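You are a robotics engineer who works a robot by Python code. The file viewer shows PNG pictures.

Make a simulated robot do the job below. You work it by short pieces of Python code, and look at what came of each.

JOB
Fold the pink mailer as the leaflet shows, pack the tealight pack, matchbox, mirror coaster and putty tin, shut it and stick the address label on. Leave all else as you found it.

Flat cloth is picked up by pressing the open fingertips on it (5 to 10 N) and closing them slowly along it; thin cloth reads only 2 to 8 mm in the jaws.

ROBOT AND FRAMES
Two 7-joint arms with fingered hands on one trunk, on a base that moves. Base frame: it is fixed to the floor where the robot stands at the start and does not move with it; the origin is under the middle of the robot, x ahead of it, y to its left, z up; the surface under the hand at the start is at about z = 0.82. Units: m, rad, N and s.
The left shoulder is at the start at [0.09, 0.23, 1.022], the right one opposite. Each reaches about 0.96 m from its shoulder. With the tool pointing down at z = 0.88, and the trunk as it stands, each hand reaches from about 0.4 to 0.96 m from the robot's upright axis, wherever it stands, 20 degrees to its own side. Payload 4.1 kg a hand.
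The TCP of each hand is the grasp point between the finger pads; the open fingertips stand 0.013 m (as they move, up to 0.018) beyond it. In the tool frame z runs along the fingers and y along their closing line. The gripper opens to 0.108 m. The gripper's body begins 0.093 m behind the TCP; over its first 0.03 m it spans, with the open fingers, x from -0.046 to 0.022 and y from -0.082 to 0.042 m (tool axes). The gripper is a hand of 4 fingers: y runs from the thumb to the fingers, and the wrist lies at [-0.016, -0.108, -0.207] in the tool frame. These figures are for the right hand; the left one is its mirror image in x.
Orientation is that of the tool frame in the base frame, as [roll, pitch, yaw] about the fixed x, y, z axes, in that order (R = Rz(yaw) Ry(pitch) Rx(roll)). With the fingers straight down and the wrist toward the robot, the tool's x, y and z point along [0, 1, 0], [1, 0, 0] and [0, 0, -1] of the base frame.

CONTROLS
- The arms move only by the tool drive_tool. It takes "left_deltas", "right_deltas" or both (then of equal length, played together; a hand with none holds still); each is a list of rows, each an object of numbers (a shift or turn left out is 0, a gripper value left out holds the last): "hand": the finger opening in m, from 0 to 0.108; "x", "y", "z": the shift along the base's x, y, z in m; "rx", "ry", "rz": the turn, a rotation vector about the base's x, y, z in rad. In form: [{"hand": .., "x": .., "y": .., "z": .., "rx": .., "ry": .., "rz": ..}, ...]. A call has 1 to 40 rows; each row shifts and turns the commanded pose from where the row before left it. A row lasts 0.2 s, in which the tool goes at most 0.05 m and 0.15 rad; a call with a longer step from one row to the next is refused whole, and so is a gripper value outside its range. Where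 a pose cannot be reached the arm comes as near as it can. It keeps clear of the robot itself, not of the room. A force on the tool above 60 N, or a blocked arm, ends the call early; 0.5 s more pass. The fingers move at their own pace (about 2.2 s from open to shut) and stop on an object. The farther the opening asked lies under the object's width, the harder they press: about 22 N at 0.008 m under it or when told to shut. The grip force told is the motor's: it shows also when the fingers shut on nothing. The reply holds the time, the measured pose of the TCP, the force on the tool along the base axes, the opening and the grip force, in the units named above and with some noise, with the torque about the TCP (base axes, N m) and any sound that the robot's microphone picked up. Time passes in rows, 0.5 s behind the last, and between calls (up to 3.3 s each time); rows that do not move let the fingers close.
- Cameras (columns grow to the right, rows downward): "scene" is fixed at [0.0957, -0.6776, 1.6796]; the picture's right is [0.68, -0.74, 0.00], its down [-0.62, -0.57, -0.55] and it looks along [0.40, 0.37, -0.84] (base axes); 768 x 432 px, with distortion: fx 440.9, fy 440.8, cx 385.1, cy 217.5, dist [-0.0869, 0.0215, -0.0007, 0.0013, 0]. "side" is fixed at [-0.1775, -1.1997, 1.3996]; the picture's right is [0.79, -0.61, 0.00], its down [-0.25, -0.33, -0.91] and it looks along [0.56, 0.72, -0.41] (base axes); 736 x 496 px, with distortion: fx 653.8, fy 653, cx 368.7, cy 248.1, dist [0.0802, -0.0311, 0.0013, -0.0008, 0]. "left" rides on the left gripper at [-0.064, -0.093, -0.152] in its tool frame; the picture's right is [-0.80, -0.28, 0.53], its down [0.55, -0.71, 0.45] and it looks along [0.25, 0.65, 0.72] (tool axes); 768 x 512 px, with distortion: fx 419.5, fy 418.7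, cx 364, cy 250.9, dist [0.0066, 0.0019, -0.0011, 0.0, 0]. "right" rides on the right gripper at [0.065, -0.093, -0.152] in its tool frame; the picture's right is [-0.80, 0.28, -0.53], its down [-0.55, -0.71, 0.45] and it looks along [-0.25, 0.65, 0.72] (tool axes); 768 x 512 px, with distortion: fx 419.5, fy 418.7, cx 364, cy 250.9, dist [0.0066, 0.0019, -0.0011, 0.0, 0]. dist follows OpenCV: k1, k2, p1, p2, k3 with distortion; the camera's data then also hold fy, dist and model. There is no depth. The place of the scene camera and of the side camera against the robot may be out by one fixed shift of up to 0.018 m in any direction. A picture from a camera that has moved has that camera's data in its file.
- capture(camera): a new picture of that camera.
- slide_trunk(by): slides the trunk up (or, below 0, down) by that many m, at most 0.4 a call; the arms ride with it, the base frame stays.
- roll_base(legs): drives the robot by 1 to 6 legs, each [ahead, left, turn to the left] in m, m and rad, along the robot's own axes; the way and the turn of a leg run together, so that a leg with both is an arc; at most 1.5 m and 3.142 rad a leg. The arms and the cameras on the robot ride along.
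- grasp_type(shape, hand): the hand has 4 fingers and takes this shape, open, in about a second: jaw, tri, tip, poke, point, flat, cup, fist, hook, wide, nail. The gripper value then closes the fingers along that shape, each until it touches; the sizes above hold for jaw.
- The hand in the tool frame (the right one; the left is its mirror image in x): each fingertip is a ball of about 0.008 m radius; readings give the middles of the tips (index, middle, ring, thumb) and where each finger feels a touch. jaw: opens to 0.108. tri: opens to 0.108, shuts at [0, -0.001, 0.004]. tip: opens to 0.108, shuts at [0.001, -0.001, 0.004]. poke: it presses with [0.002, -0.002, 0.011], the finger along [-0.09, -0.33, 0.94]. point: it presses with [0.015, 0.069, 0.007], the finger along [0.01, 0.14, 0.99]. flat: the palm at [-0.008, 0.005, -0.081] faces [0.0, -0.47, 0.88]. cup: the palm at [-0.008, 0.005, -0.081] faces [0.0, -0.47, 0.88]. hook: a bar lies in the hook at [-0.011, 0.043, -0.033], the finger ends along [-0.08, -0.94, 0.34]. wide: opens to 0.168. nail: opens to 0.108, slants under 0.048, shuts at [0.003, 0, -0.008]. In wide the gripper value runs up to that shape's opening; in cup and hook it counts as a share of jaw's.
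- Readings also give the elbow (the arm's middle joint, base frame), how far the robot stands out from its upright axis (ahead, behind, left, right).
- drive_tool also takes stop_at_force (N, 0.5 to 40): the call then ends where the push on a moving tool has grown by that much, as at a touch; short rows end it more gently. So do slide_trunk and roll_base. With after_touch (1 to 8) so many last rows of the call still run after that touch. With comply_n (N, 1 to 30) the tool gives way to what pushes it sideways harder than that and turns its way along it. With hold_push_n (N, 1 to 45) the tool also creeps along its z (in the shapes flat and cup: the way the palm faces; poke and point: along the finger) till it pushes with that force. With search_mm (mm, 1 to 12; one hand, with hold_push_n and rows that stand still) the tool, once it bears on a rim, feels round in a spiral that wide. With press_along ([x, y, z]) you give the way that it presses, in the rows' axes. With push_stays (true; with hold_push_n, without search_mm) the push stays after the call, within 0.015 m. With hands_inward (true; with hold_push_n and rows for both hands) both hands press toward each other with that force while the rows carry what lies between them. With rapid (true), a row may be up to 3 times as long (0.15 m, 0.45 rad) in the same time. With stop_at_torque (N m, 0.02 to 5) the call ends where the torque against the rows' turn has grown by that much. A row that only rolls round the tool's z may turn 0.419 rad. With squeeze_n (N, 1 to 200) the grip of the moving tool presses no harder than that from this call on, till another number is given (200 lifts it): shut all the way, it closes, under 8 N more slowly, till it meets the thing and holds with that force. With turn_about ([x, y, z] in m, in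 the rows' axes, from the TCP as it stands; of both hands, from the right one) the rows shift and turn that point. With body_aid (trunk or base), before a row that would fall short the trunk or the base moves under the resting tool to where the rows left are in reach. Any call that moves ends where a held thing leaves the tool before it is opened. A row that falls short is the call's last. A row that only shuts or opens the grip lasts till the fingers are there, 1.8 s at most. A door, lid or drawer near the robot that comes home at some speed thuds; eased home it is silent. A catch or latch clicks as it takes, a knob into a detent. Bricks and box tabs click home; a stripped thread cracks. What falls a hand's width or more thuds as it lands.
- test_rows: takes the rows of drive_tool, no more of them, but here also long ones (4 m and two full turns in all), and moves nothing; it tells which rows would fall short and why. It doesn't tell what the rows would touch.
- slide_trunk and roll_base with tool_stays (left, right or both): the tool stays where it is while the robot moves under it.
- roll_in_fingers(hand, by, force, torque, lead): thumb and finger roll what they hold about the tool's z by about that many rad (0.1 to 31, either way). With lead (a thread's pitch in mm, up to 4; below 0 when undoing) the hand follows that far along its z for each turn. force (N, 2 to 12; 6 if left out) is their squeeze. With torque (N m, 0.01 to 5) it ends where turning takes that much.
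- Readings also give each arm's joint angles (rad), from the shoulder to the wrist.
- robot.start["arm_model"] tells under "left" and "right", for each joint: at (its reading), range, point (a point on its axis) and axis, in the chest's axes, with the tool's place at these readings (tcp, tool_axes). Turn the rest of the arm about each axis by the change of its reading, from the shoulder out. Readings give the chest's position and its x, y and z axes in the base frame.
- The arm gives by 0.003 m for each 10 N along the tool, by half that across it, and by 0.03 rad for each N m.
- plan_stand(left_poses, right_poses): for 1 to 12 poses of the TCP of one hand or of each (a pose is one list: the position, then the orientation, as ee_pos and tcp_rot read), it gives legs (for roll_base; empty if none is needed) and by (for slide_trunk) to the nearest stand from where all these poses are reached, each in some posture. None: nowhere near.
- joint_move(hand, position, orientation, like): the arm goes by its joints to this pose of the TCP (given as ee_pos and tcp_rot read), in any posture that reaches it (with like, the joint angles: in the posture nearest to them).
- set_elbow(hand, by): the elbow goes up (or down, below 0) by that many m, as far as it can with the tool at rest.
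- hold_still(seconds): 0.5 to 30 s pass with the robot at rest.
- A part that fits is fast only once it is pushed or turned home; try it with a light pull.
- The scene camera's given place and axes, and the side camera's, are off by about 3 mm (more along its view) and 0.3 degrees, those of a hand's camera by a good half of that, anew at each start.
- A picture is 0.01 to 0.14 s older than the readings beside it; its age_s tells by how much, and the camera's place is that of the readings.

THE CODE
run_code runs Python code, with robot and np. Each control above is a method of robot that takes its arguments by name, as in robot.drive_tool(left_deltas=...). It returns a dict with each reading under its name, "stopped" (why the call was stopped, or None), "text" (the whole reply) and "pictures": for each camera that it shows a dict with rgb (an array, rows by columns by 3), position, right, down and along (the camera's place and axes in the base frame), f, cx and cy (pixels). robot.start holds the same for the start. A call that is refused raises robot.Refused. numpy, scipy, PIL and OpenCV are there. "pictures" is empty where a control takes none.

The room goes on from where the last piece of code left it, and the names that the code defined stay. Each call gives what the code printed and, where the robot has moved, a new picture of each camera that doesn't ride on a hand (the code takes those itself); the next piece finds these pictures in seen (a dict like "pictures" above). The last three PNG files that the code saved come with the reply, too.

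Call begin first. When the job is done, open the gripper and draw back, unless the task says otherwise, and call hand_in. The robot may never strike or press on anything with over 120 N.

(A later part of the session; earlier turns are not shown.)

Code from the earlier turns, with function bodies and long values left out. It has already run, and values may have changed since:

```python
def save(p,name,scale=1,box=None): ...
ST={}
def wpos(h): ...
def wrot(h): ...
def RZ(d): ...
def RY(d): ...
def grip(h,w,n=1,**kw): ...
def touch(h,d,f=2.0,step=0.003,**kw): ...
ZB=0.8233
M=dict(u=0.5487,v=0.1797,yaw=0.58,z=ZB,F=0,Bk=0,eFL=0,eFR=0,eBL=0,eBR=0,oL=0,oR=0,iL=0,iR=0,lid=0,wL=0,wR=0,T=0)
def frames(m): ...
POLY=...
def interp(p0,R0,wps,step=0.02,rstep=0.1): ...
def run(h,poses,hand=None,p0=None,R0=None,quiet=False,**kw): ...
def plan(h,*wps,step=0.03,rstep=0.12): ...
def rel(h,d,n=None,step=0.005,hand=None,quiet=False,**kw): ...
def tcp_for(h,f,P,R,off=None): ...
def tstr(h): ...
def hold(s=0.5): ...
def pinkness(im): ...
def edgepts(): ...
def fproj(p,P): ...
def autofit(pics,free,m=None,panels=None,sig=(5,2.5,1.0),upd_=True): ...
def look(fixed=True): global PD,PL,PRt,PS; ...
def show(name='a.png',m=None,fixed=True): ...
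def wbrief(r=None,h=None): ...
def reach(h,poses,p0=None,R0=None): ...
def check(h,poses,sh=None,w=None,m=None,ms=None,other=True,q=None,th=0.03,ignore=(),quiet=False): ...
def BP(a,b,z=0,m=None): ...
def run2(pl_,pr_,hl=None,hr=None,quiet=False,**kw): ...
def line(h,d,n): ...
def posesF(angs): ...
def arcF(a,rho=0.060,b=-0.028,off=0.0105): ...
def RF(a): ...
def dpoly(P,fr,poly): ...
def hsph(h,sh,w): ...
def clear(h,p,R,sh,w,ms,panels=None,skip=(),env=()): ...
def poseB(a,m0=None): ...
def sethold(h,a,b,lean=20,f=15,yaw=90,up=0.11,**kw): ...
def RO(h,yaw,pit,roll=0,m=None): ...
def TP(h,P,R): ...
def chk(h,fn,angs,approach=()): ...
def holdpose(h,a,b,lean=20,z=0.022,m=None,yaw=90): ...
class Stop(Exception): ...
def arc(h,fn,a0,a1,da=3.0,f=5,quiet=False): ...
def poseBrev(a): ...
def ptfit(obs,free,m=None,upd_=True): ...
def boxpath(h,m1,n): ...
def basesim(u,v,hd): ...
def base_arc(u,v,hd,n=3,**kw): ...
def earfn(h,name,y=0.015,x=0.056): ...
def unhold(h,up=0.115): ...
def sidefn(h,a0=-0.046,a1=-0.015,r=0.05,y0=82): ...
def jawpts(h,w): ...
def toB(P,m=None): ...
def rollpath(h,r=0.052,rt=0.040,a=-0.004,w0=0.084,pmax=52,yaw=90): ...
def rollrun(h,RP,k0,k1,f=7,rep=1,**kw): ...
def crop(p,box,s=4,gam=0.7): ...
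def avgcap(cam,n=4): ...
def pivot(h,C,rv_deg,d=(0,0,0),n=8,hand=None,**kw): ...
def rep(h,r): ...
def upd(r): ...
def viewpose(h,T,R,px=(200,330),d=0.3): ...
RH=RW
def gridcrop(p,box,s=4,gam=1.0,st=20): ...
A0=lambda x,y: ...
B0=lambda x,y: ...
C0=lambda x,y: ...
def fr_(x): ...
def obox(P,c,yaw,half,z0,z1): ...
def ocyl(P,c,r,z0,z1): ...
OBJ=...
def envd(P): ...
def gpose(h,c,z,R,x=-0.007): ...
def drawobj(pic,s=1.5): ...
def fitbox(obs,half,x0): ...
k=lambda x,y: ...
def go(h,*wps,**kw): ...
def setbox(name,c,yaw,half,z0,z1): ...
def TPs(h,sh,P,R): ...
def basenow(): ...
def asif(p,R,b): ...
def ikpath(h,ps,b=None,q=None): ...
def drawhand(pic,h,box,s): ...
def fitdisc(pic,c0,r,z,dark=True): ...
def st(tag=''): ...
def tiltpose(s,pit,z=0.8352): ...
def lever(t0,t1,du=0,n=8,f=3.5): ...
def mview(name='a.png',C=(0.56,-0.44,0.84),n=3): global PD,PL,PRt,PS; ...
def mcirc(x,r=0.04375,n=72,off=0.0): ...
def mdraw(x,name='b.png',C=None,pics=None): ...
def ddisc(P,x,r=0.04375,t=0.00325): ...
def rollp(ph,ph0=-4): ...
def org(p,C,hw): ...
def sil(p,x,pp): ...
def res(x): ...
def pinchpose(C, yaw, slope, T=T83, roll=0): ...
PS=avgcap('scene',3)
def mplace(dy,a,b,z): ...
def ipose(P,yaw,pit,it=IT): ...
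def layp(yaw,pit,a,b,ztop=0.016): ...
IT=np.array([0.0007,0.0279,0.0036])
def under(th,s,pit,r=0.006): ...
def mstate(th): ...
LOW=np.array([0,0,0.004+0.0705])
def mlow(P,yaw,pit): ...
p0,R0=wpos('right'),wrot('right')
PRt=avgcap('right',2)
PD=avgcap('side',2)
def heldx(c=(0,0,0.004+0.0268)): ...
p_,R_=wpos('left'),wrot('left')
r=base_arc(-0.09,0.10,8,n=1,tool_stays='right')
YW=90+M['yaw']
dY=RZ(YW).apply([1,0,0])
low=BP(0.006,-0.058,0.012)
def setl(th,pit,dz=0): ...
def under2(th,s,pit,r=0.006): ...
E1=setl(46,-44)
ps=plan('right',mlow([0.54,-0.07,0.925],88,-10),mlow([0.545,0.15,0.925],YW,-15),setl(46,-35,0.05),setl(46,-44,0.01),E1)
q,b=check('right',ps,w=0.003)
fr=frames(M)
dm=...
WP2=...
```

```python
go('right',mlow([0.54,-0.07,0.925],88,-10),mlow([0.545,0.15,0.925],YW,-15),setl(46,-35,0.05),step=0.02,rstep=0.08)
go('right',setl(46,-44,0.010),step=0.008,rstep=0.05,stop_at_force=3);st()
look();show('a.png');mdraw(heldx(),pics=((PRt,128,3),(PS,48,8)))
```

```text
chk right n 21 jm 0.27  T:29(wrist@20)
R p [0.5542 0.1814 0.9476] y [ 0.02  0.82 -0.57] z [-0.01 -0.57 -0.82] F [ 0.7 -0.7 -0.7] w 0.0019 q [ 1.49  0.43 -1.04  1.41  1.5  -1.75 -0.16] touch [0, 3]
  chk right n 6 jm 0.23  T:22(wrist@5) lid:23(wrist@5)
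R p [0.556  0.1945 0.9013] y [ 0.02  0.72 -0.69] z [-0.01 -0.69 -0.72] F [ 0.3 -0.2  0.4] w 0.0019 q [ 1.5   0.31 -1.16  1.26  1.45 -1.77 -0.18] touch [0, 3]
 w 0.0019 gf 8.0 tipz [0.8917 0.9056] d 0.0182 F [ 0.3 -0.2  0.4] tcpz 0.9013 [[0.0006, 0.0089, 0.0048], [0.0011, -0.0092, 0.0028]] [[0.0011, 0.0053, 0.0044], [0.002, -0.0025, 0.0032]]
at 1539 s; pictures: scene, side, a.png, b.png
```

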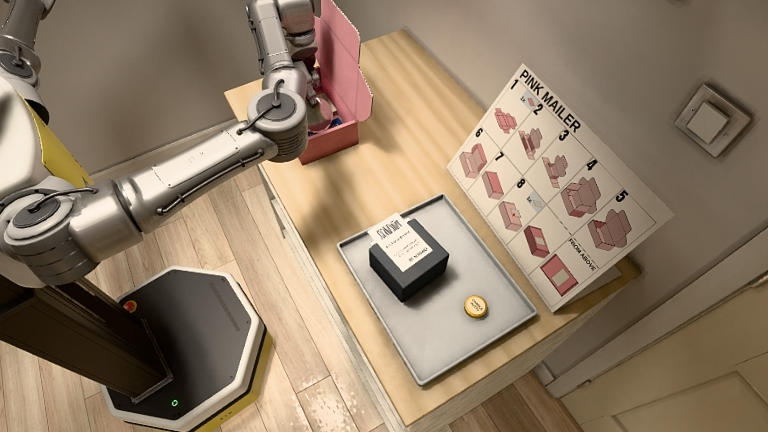

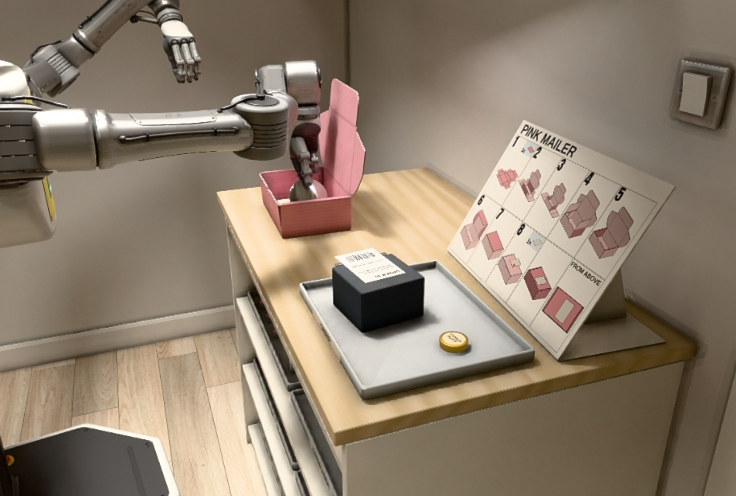

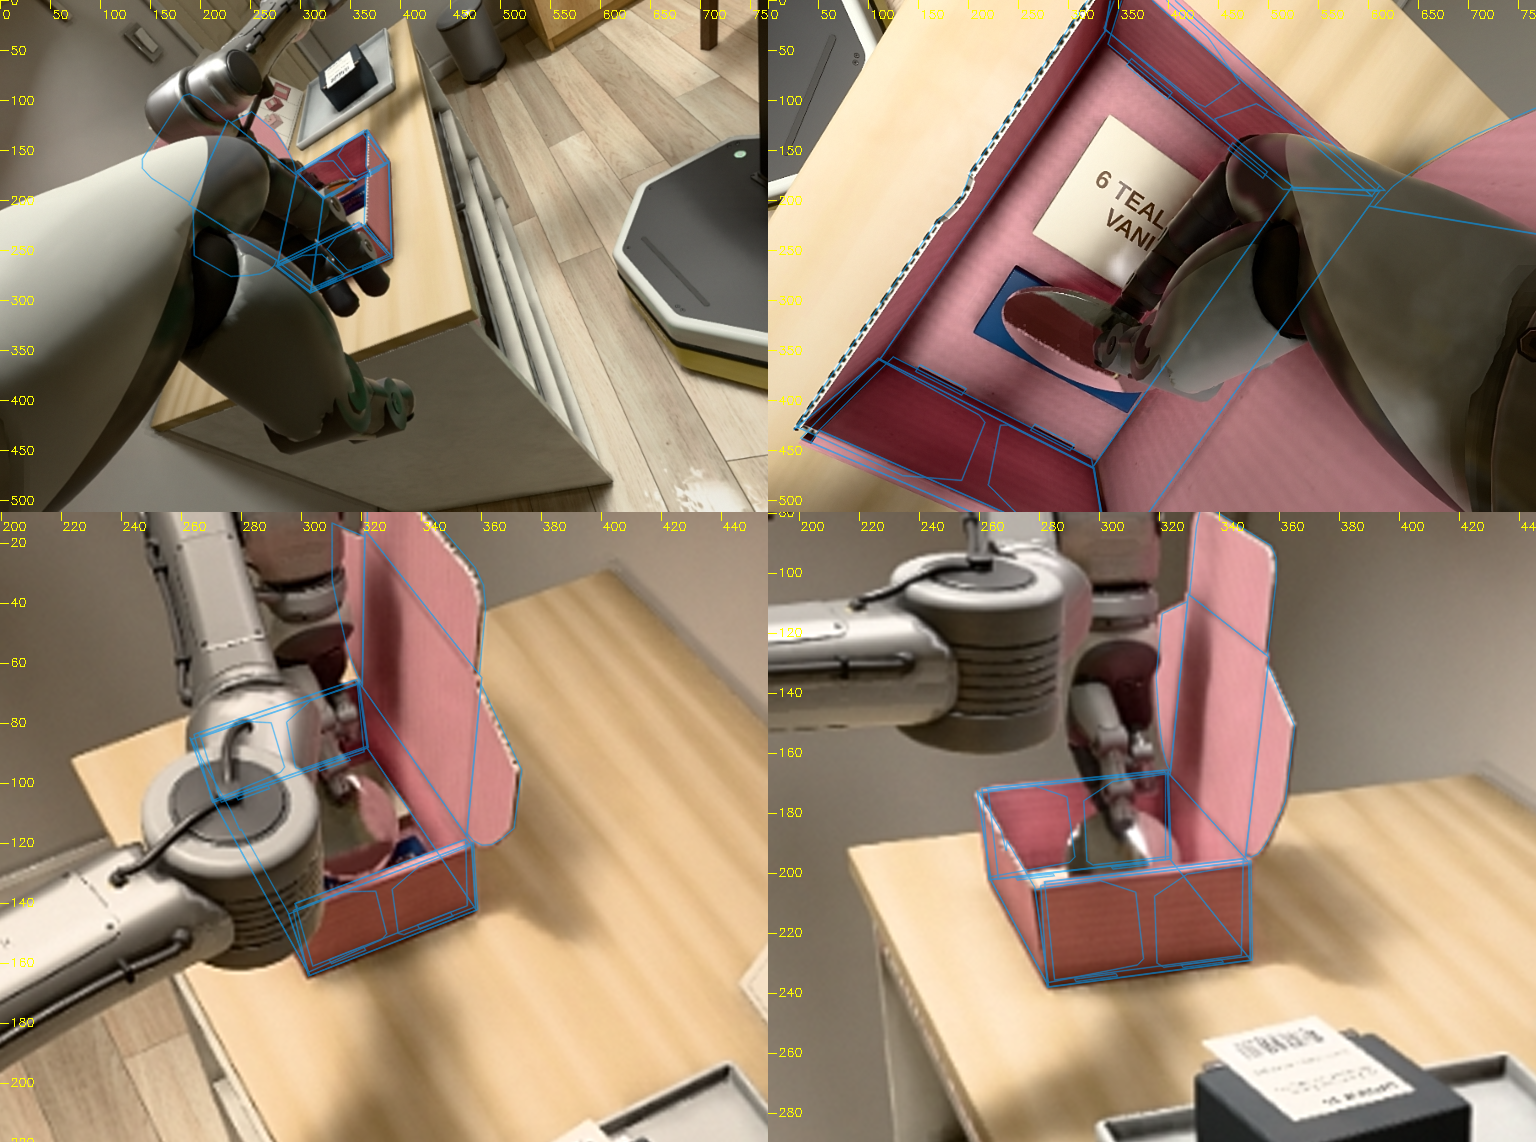

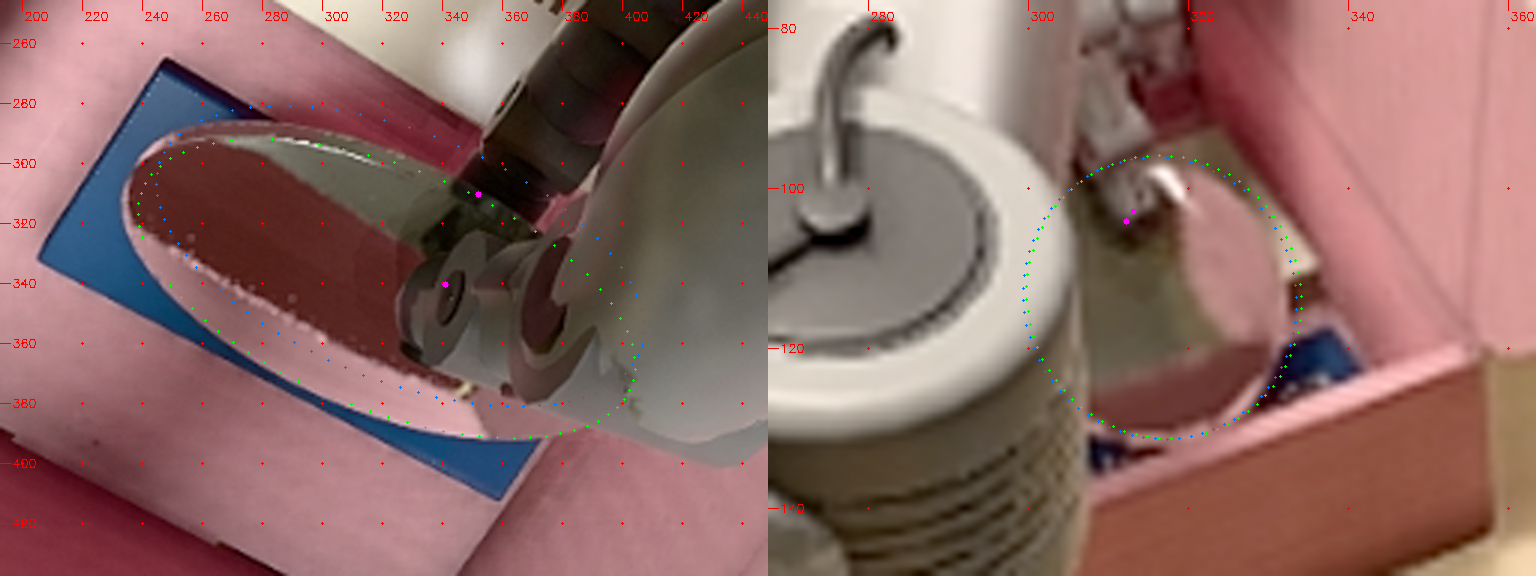

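```python
r=run('right',plan('right',setl(46,-44,-0.0015),step=0.002),stop_at_force=2.0);hold(0.6);st()
r=upd(robot.drive_tool(right_deltas=[{'hand':float(w)} for w in(0.008,0.011,0.014,0.018,0.022,0.026,0.030,0.035,0.04)]));hold(0.6);st();print(r['stopped'])
look();mdraw(np.r_[mstate(32)[:3]+[0,0,0],mstate(32)[3:]],pics=((PRt,128,3),(PS,48,8)))
```

```text
R p [0.5542 0.1943 0.8898] y [ 0.01  0.72 -0.7 ] z [-0.02 -0.7  -0.72] F [-0.1  0.3 -0.5] w 0.0019 q [ 1.48  0.3  -1.17  1.26  1.44 -1.76 -0.19] touch [0, 3]
 w 0.0019 gf 8.4 tipz [0.8802 0.8942] d 0.0182 F [ 0.7  0.4 -1.5] tcpz 0.8898 [[0.0006, 0.0089, 0.0048], [0.0011, -0.0092, 0.0028]] [[0.0004, 0.0033, 0.004], [0.0004, -0.003, 0.0024]]
 w 0.0404 gf 0.1 tipz [0.8672 0.9075] d 0.0559 F [-0.2  0.  -0.2] tcpz 0.8897 [[0.0003, 0.0281, 0.004], [-0.0024, -0.0277, 0.0021]] None
None
at 1546 s; pictures: scene, side, b.png
```

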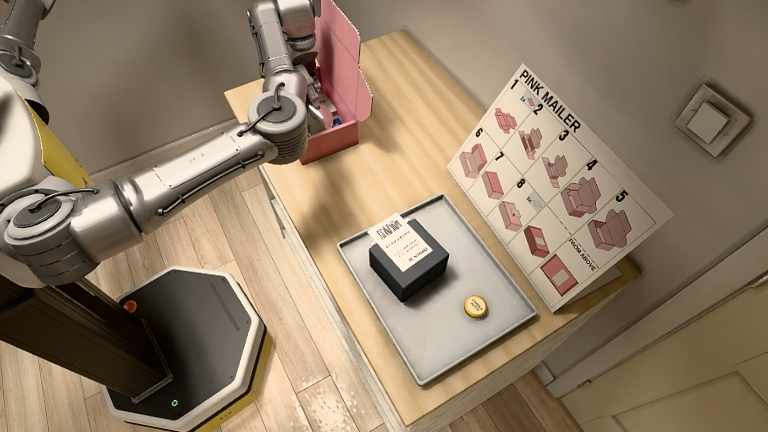

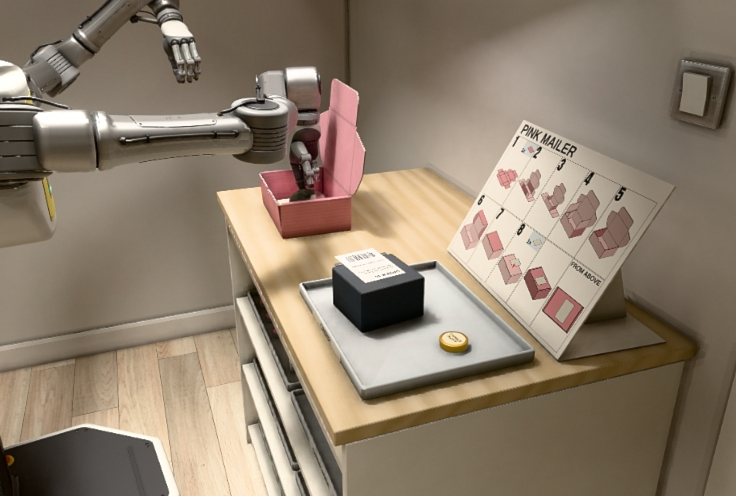

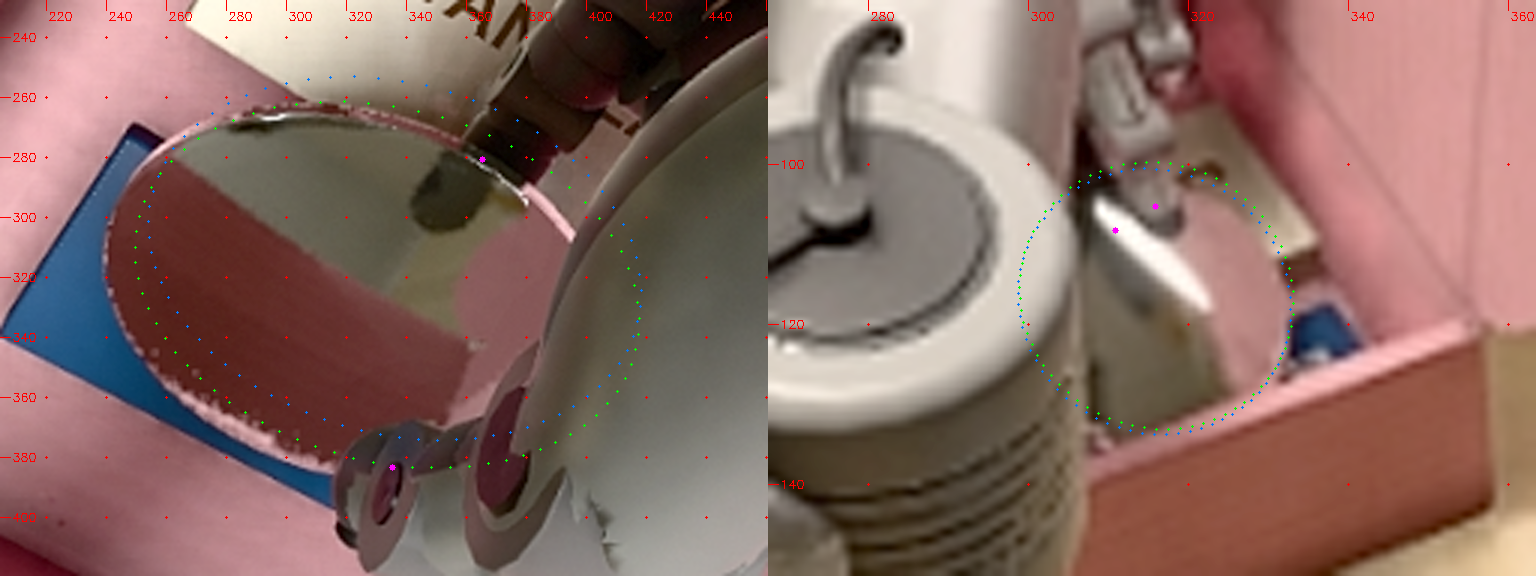

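```python
r=run('right',plan('right',*WP2[1:4],step=0.003,rstep=0.03),stop_at_force=3);st()
assert not r['stopped']
r=run('right',plan('right',WP2[4],step=0.002,rstep=0.03),stop_at_force=3);st()
assert not r['stopped']
go('right',(WP2[4][0]+[0,0,0.03],WP2[4][1]),(BP(-0.005,0.0,0.135),RO('right',90,-10)),step=0.015,free=0.001)
look();show('a.png')
```

```text
R p [0.5562 0.2019 0.868 ] y [ 0.02  0.88 -0.47] z [-0.01 -0.47 -0.88] F [-0.3 -0.2  0. ] w 0.0392 q [ 1.36  0.41 -1.07  1.44  1.4  -1.56 -0.18] touch []
 w 0.0392 gf 0.1 tipz [0.8512 0.8793] d 0.0559 F [-0.3 -0.2  0. ] tcpz 0.868 [[0.0003, 0.0281, 0.004], [-0.0024, -0.0277, 0.0021]] None
R p [0.5563 0.218  0.8653] y [ 0.03  0.91 -0.41] z [-0.01 -0.41 -0.91] F [ 0.3 -0.   0.5] w 0.0392 q [ 1.34  0.4  -1.04  1.44  1.39 -1.51 -0.17] touch []
 w 0.0392 gf 0.0 tipz [0.8502 0.8747] d 0.0559 F [ 0.3 -0.   0.5] tcpz 0.8653 [[0.0003, 0.0281, 0.004], [-0.0024, -0.0277, 0.0021]] None
  chk right n 7 jm 0.46  tea:18(idxTIP@0) lid:20(wrist@0) T:20(wrist@0)
R p [0.5433 0.2028 0.9575] y [ 0.02  0.99 -0.17] z [ 0.   -0.17 -0.99] F [-0.6  0.4 -0.1] w 0.0392 q [ 1.32  0.56 -0.86  1.65  1.49 -1.46 -0.14] touch []
at 1553 s; pictures: scene, side, a.png
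```

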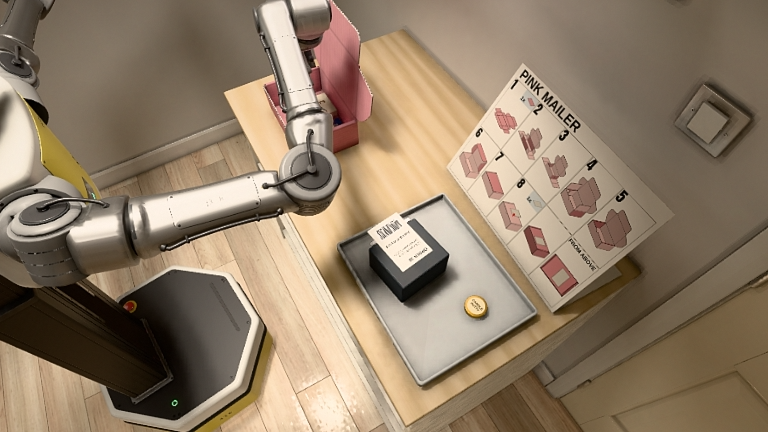

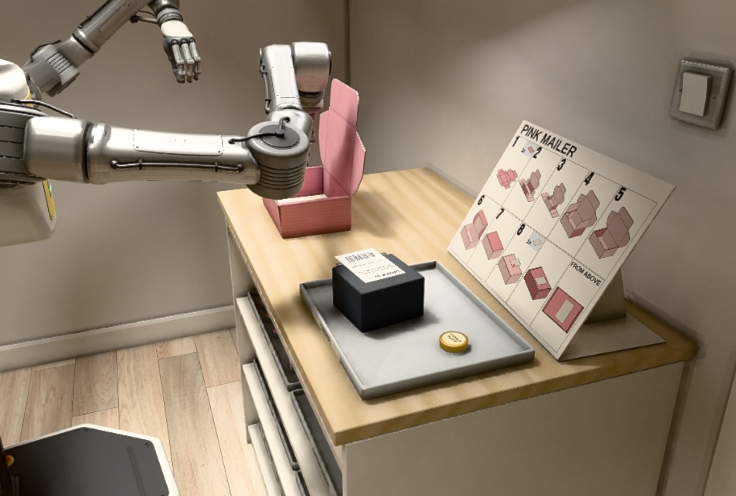

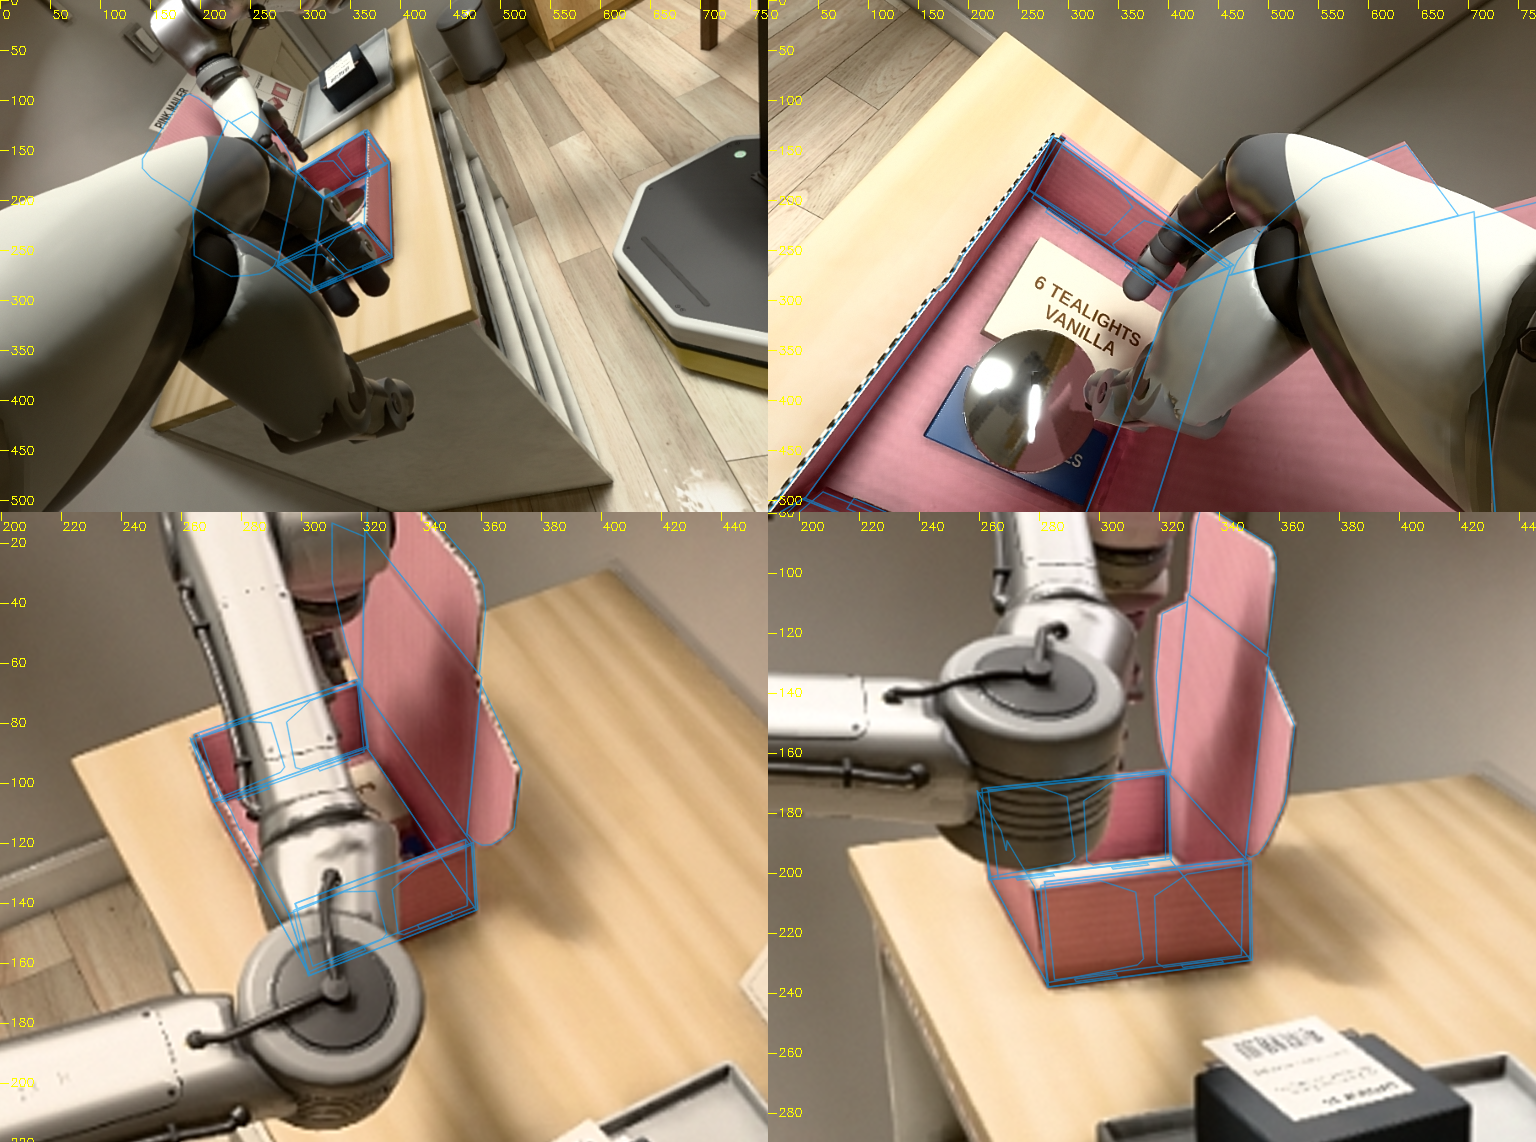

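```python
c,sc=fitdisc(PRt,BP(0.003,-0.015,0)[:2],0.04375,ZB+0.021);ab=RZ(-M['yaw']).apply(np.r_[c,0]-[M['u'],M['v'],0]);print(c,ab,sc)
OBJ['mirror']=('c',tuple(c),0.0437,0.835,0.8475)
R=RH('right',0,0)
go('right',(np.array([0.52,0.05,1.0]),RH('right',70,0)),(np.array([0.56,-0.25,1.0]),RH('right',25,0)),(np.array([0.63,-0.455,0.93]),R))
grip('right',0.056,1,squeeze_n=7)
V1=avgcap('right',3);cT,sc=fitdisc(V1,(0.6173,-0.4304),0.022,0.841);print(cT,sc)
save(V1['rgb'],'c.png')
OBJ.pop('tin')
for yw in(30,50,70,90):
  for a,b in((-0.02,0.055),(0.0,0.056),(0.02,0.056)):
    p,R=gpose('right',BP(a,b,0),ZB+0.016+0.0112,RO('right',yw,0),x=-0.001)
    print(yw,a,b,clear('right',p,R,'tip',0.054,[M],panels=[k_ for k_ in POLY if k_!='base']),clear('right',p,R,'tip',0.054,[M],panels=['T'],env=('mirror',))[0].round(4))
```

```text
[0.554  0.1801] [ 0.005  -0.0216  0.    ] 37.19092718876679
  chk right n 25 jm 0.39  disp:54(idxTIP@20)
R p [ 0.6295 -0.4548  0.9312] y [1.   0.   0.01] z [ 0.01  0.01 -1.  ] F [-0.6  0.6 -0.5] w 0.0392 q [ 0.53  1.48 -0.4   1.54  1.33 -1.05  0.35] touch []
[ 0.6185 -0.4291] 47.33579072075056
30 -0.02 0.055 (np.float64(0.008850958611302168), 'F', 'thumb1') 0.0276
30 0.0 0.056 (np.float64(0.017903253859474534), 'iL', 'idx0') 0.0165
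30 0.02 0.056 (np.float64(0.008871731267109263), 'lid', 'ring0') 0.0092
50 -0.02 0.055 (np.float64(0.010137202599619786), 'iL', 'idx1') 0.0157
50 0.0 0.056 (np.float64(0.009137202599619743), 'iL', 'idx1') 0.0052
50 0.02 0.056 (np.float64(0.008113058647464415), 'lid', 'ring0') -0.0002
70 -0.02 0.055 (np.float64(0.0050493104996206725), 'iL', 'idx1') 0.0048
70 0.0 0.056 (np.float64(0.0040493104996206855), 'iL', 'idx1') -0.0027
70 0.02 0.056 (np.float64(0.004049310499620672), 'iL', 'idx1') -0.0036
90 -0.02 0.055 (np.float64(0.004707692307692312), 'iL', 'idx1') -0.002
90 0.0 0.056 (np.float64(0.003707692307692325), 'iL', 'idx1') -0.0037
90 0.02 0.056 (np.float64(0.003707692307692311), 'iL', 'idx1') -0.0031
at 1560 s; pictures: scene, side, c.png
```

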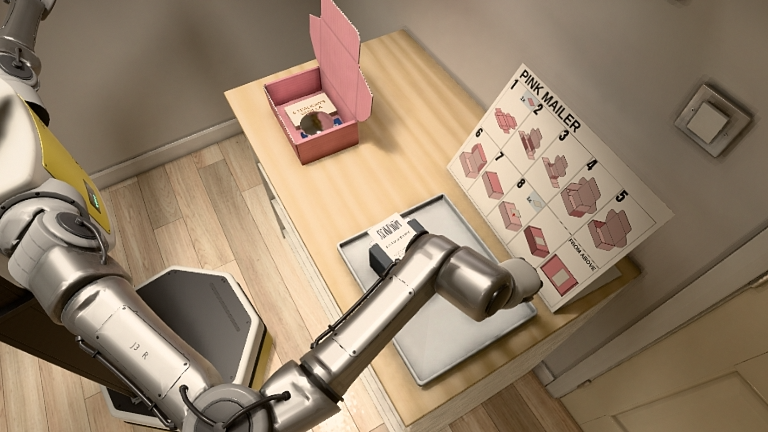

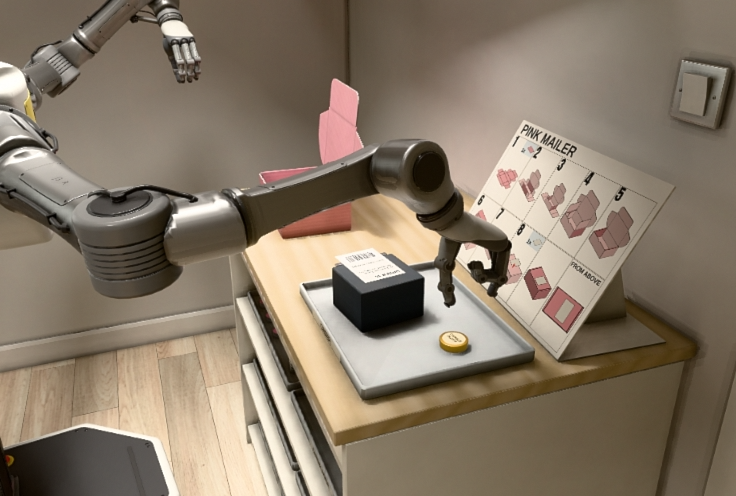

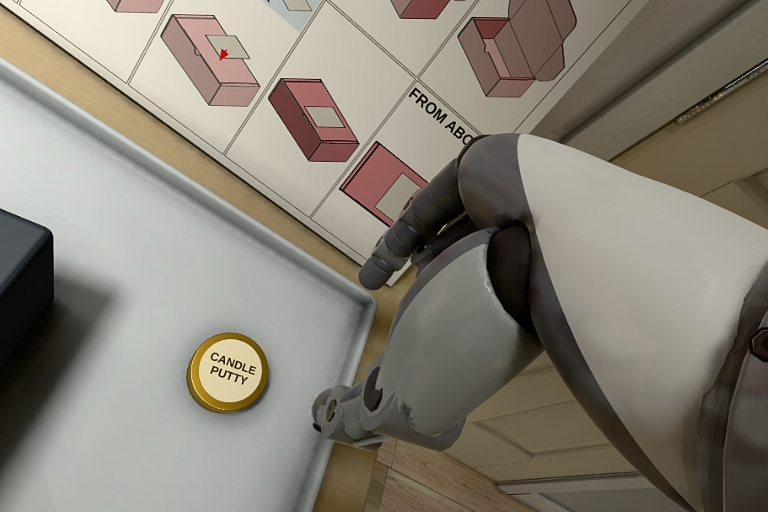

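```python
T40=np.array([[0.0004,0.0278,0.0038],[-0.0022,-0.0277,0.0026]])
cT=np.array([0.618,-0.4297])
pg,Rg=pinchpose(np.r_[cT,0.8366],20,0,T=T40)
go('right',(pg+[0,0,0.06],Rg),(pg+[0,0,0.012],Rg),step=0.015)
r=run('right',plan('right',(pg,Rg),step=0.002),stop_at_force=2.5);st()
r=grip('right',0.03,1,squeeze_n=7);hold(1.0);st()
rel('right',(0,0,0.012),n=5,quiet=True);st()
p0,R0=wpos('right'),wrot('right')
r=run('right',[(p0+d,R0) for d in np.array([[-0.015,0,0.0],[0,0,0.0],[0,0.015,0.0],[0,0,0],[0,0,0.012],[0,0,0],[0,0,0]])],quiet=True);print(r['stopped']);hold(2);st()
mview(C=(0.618,-0.43,0.85))
```

```text
chk right n 7 jm 0.98  floor:14(thumbTIP@6) table:20(thumbTIP@6)
R p [ 0.6199 -0.428   0.8515] y [0.96 0.29 0.01] z [ 0.01  0.01 -1.  ] F [-0.2  0.6 -0.7] w 0.0532 q [ 0.42  1.4  -0.38  1.53  1.45 -0.93 -0.02] touch []
R p [ 0.6176 -0.4298  0.8403] y [0.96 0.29 0.02] z [ 0.02  0.01 -1.  ] F [ 0.5 -0.2  0.4] w 0.0529 q [ 0.4   1.41 -0.4   1.54  1.45 -0.88 -0.02] touch [3]
STOPPED stopped in row 6 (right hand): the force on the tool changed by as much as was asked; the commanded pose now l
 w 0.0529 gf 0.0 tipz [0.8376 0.8373] d 0.0717 F [ 0.5 -0.2  0.4] tcpz 0.8403 [[0.0001, 0.035, 0.0035], [-0.0031, -0.0366, 0.0022]] [None, [-0.0001, -0.0403, 0.0134]]
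 w 0.0407 gf 7.2 tipz [0.8369 0.8365] d 0.0552 F [ 0.5 -0.3  0.2] tcpz 0.8402 [[0.0002, 0.0273, 0.0039], [-0.0019, -0.0279, 0.003]] [[0.0006, 0.0218, 0.0046], [-0.0019, -0.0217, 0.0037]]
 w 0.0412 gf 7.0 tipz [0.8495 0.8491] d 0.0552 F [-0.7 -0.2 -0.3] tcpz 0.8528 [[0.0002, 0.0273, 0.0039], [-0.0019, -0.0279, 0.003]] [[0.0, 0.022, 0.0053], [-0.0007, -0.0216, 0.004]]
None
 w 0.0402 gf 7.2 tipz [0.849  0.8486] d 0.0552 F [-0.   1.  -0.8] tcpz 0.8523 [[0.0002, 0.0273, 0.0039], [-0.0019, -0.0279, 0.003]] [[0.0007, 0.0228, 0.0053], [-0.002, -0.0224, 0.0045]]
at 1571 s; pictures: scene, side, a.png
```

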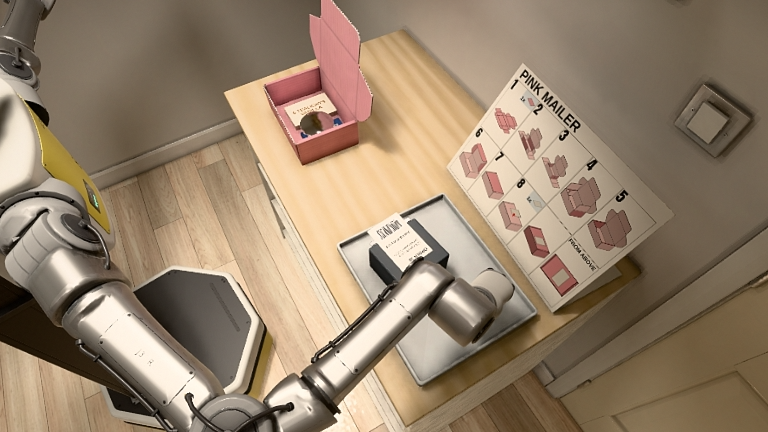

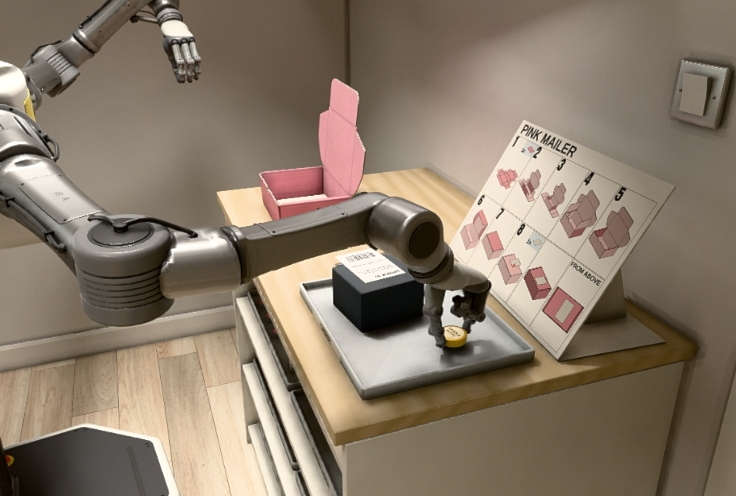

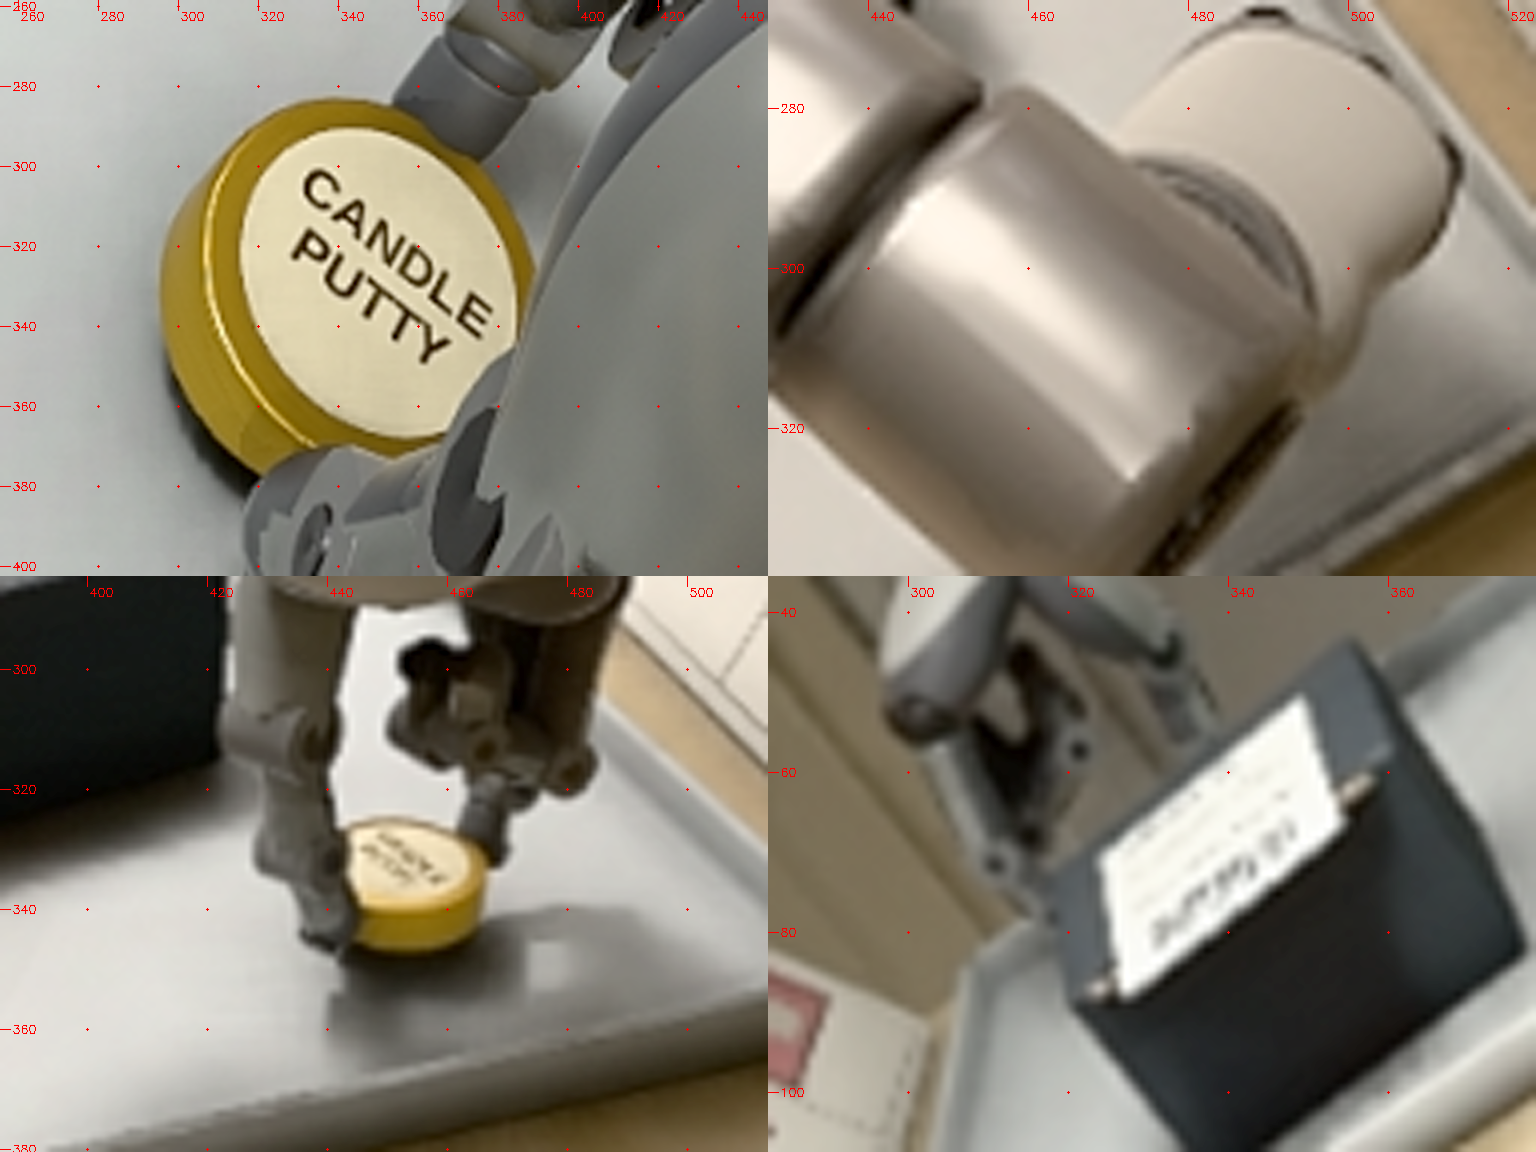

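```python
I0=avgcap('right',3);tz=[]
for i in range(8):
    hold(0.7);tz.append([ST['right_touch'][0][2],ST['right_touch'][3][2],ST['right_grip_width']])
print(np.round(tz,4).T,np.mean(tz,0))
p0,R0=wpos('right'),wrot('right')
r=run('right',interp(p0,R0,[(p0+[0,0,0.01],RZ(10)*RY(5)*R0),(p0,R0)],0.005,0.08),quiet=True);hold(1);st()
I1=avgcap('right',3)
save(np.hstack([gridcrop(I0,(280,260,408,400),5),gridcrop(I1,(280,260,408,400),5)]),'a.png')
```

```text
[[0.0043 0.0046 0.0048 0.0049 0.0045 0.0047 0.0052 0.005 ]
 [0.0041 0.0031 0.0038 0.0041 0.0039 0.0043 0.0043 0.0035]
 [0.0402 0.0402 0.0402 0.0402 0.0402 0.0402 0.0402 0.0402]] [0.0047 0.0039 0.0402]
 w 0.0402 gf 7.3 tipz [0.8493 0.849 ] d 0.0552 F [ 0.6 -0.  -0.8] tcpz 0.8526 [[0.0002, 0.0273, 0.0039], [-0.0019, -0.0279, 0.003]] [[0.0002, 0.0212, 0.0043], [-0.0018, -0.022, 0.0038]]
at 1580 s; pictures: scene, side, a.png
```

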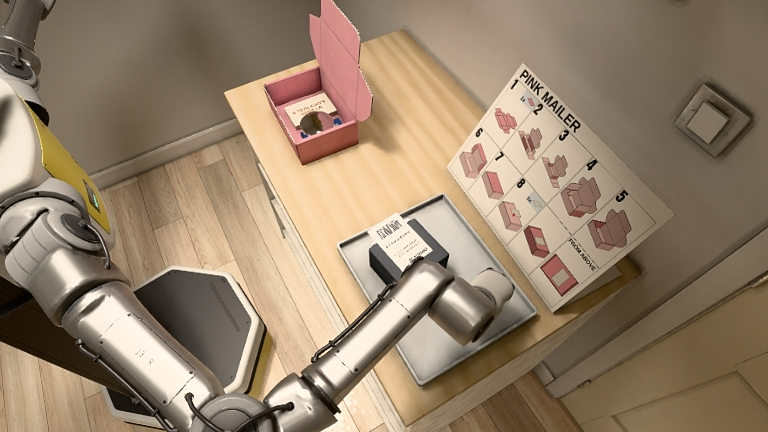

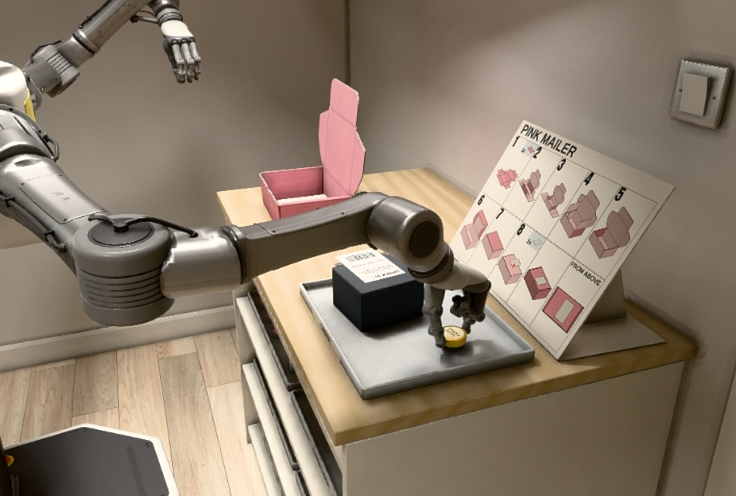

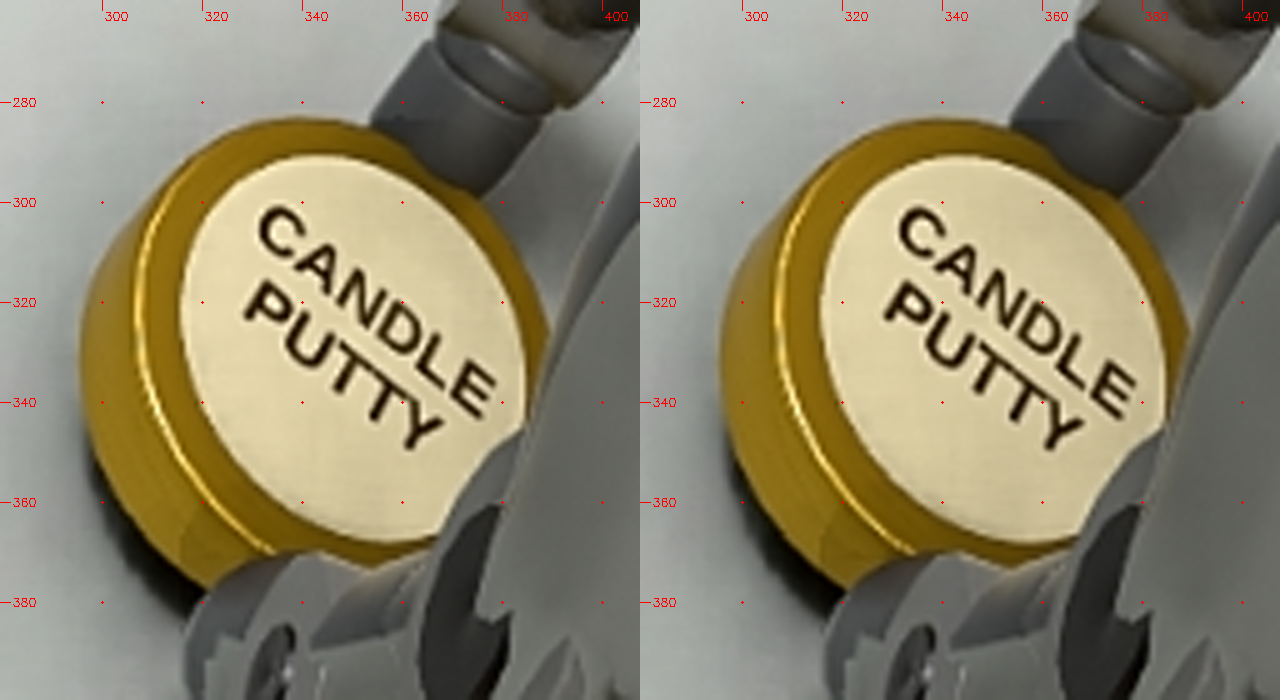

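```python
pp,Rp=pinchpose(BP(0.0,0.053,0.016+0.0108),30+M['yaw'],0,T=T40)
ps=plan('right',(np.array([0.615,-0.43,0.94]),wrot('right')),(np.array([0.53,-0.1,0.94]),Rp),(np.array([0.535,0.15,0.94]),Rp),(pp+[-0.005,0,0.075],Rp),(pp+[0,0,0.012],Rp),step=0.02)
check('right',ps);
go('right',(np.array([0.615,-0.43,0.94]),wrot('right')),(np.array([0.53,-0.1,0.94]),Rp),(np.array([0.535,0.15,0.94]),Rp),(pp+[-0.005,0,0.075],Rp),step=0.02);st()
go('right',(pp+[0,0,0.008],Rp),step=0.008,stop_at_force=3);st()
r=touch('right',(0,0,-0.012),f=1.5,step=0.001);print(r['stopped']);hold(0.6);st()
look();show('a.png')
```

```text
chk right n 46 jm 0.23  tea:15(thumbTIP@45) mirror:20(thumbTIP@45) sR:24(idxTIP@31) iL:24(idx1@45) label:25(thumbTIP@17) iR:26(thumbTIP@33) oR:26(idxTIP@31) sL:27(idx0@45) disp:27(thumbTIP@15) eFR:29(thumbTIP@32)
  chk right n 42 jm 0.23  sR:24(idxTIP@31) label:25(thumbTIP@17) iR:26(thumbTIP@33) oR:26(idxTIP@31) disp:27(thumbTIP@15) eFR:29(thumbTIP@32)
R p [0.5456 0.2547 0.9277] y [0.9  0.44 0.02] z [ 0.02  0.01 -1.  ] F [-0.6  1.  -0.9] w 0.0385 q [ 1.23  0.44 -1.    1.86  0.72 -1.59  1.14] touch [0, 3]
 w 0.0385 gf 7.1 tipz [0.9244 0.9241] d 0.0552 F [-0.6  1.  -0.9] tcpz 0.9277 [[0.0002, 0.0273, 0.0039], [-0.0019, -0.0279, 0.003]] [[0.0004, 0.0218, 0.0046], [-0.0028, -0.0221, 0.0038]]
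  chk right n 9 jm 0.44  tea:11(thumbTIP@8) mirror:18(thumbTIP@8) iL:24(idx0@8) base:27(thumbTIP@8) sL:27(idx0@8) F:29(thumb1@8) table:29(thumbTIP@8)
R p [0.5508 0.2554 0.8618] y [0.9  0.44 0.02] z [ 0.02  0.01 -1.  ] F [ 0.6 -0.8 -0.9] w 0.0388 q [ 1.13  0.42 -1.07  1.81  0.61 -1.5   1.14] touch [0, 3]
 w 0.0388 gf 6.4 tipz [0.8585 0.8582] d 0.0552 F [ 0.6 -0.8 -0.9] tcpz 0.8618 [[0.0002, 0.0273, 0.0039], [-0.0019, -0.0279, 0.003]] [[0.0, 0.0219, 0.0054], [-0.0017, -0.0222, 0.0043]]
stopped in row 8 (right hand): the force on the tool changed by as much as was asked; the commanded pose now lies on the row's line, as far along as the tool got
 w 0.0385 gf 7.2 tipz [0.8507 0.8506] d 0.0563 F [-0.5 -0.7  0.6] tcpz 0.854 [[0.0002, 0.0273, 0.0039], [-0.0016, -0.029, 0.0027]] [[0.0004, 0.0215, 0.0044], [-0.0017, -0.0222, 0.0041]]
at 1596 s; pictures: scene, side, a.png
```

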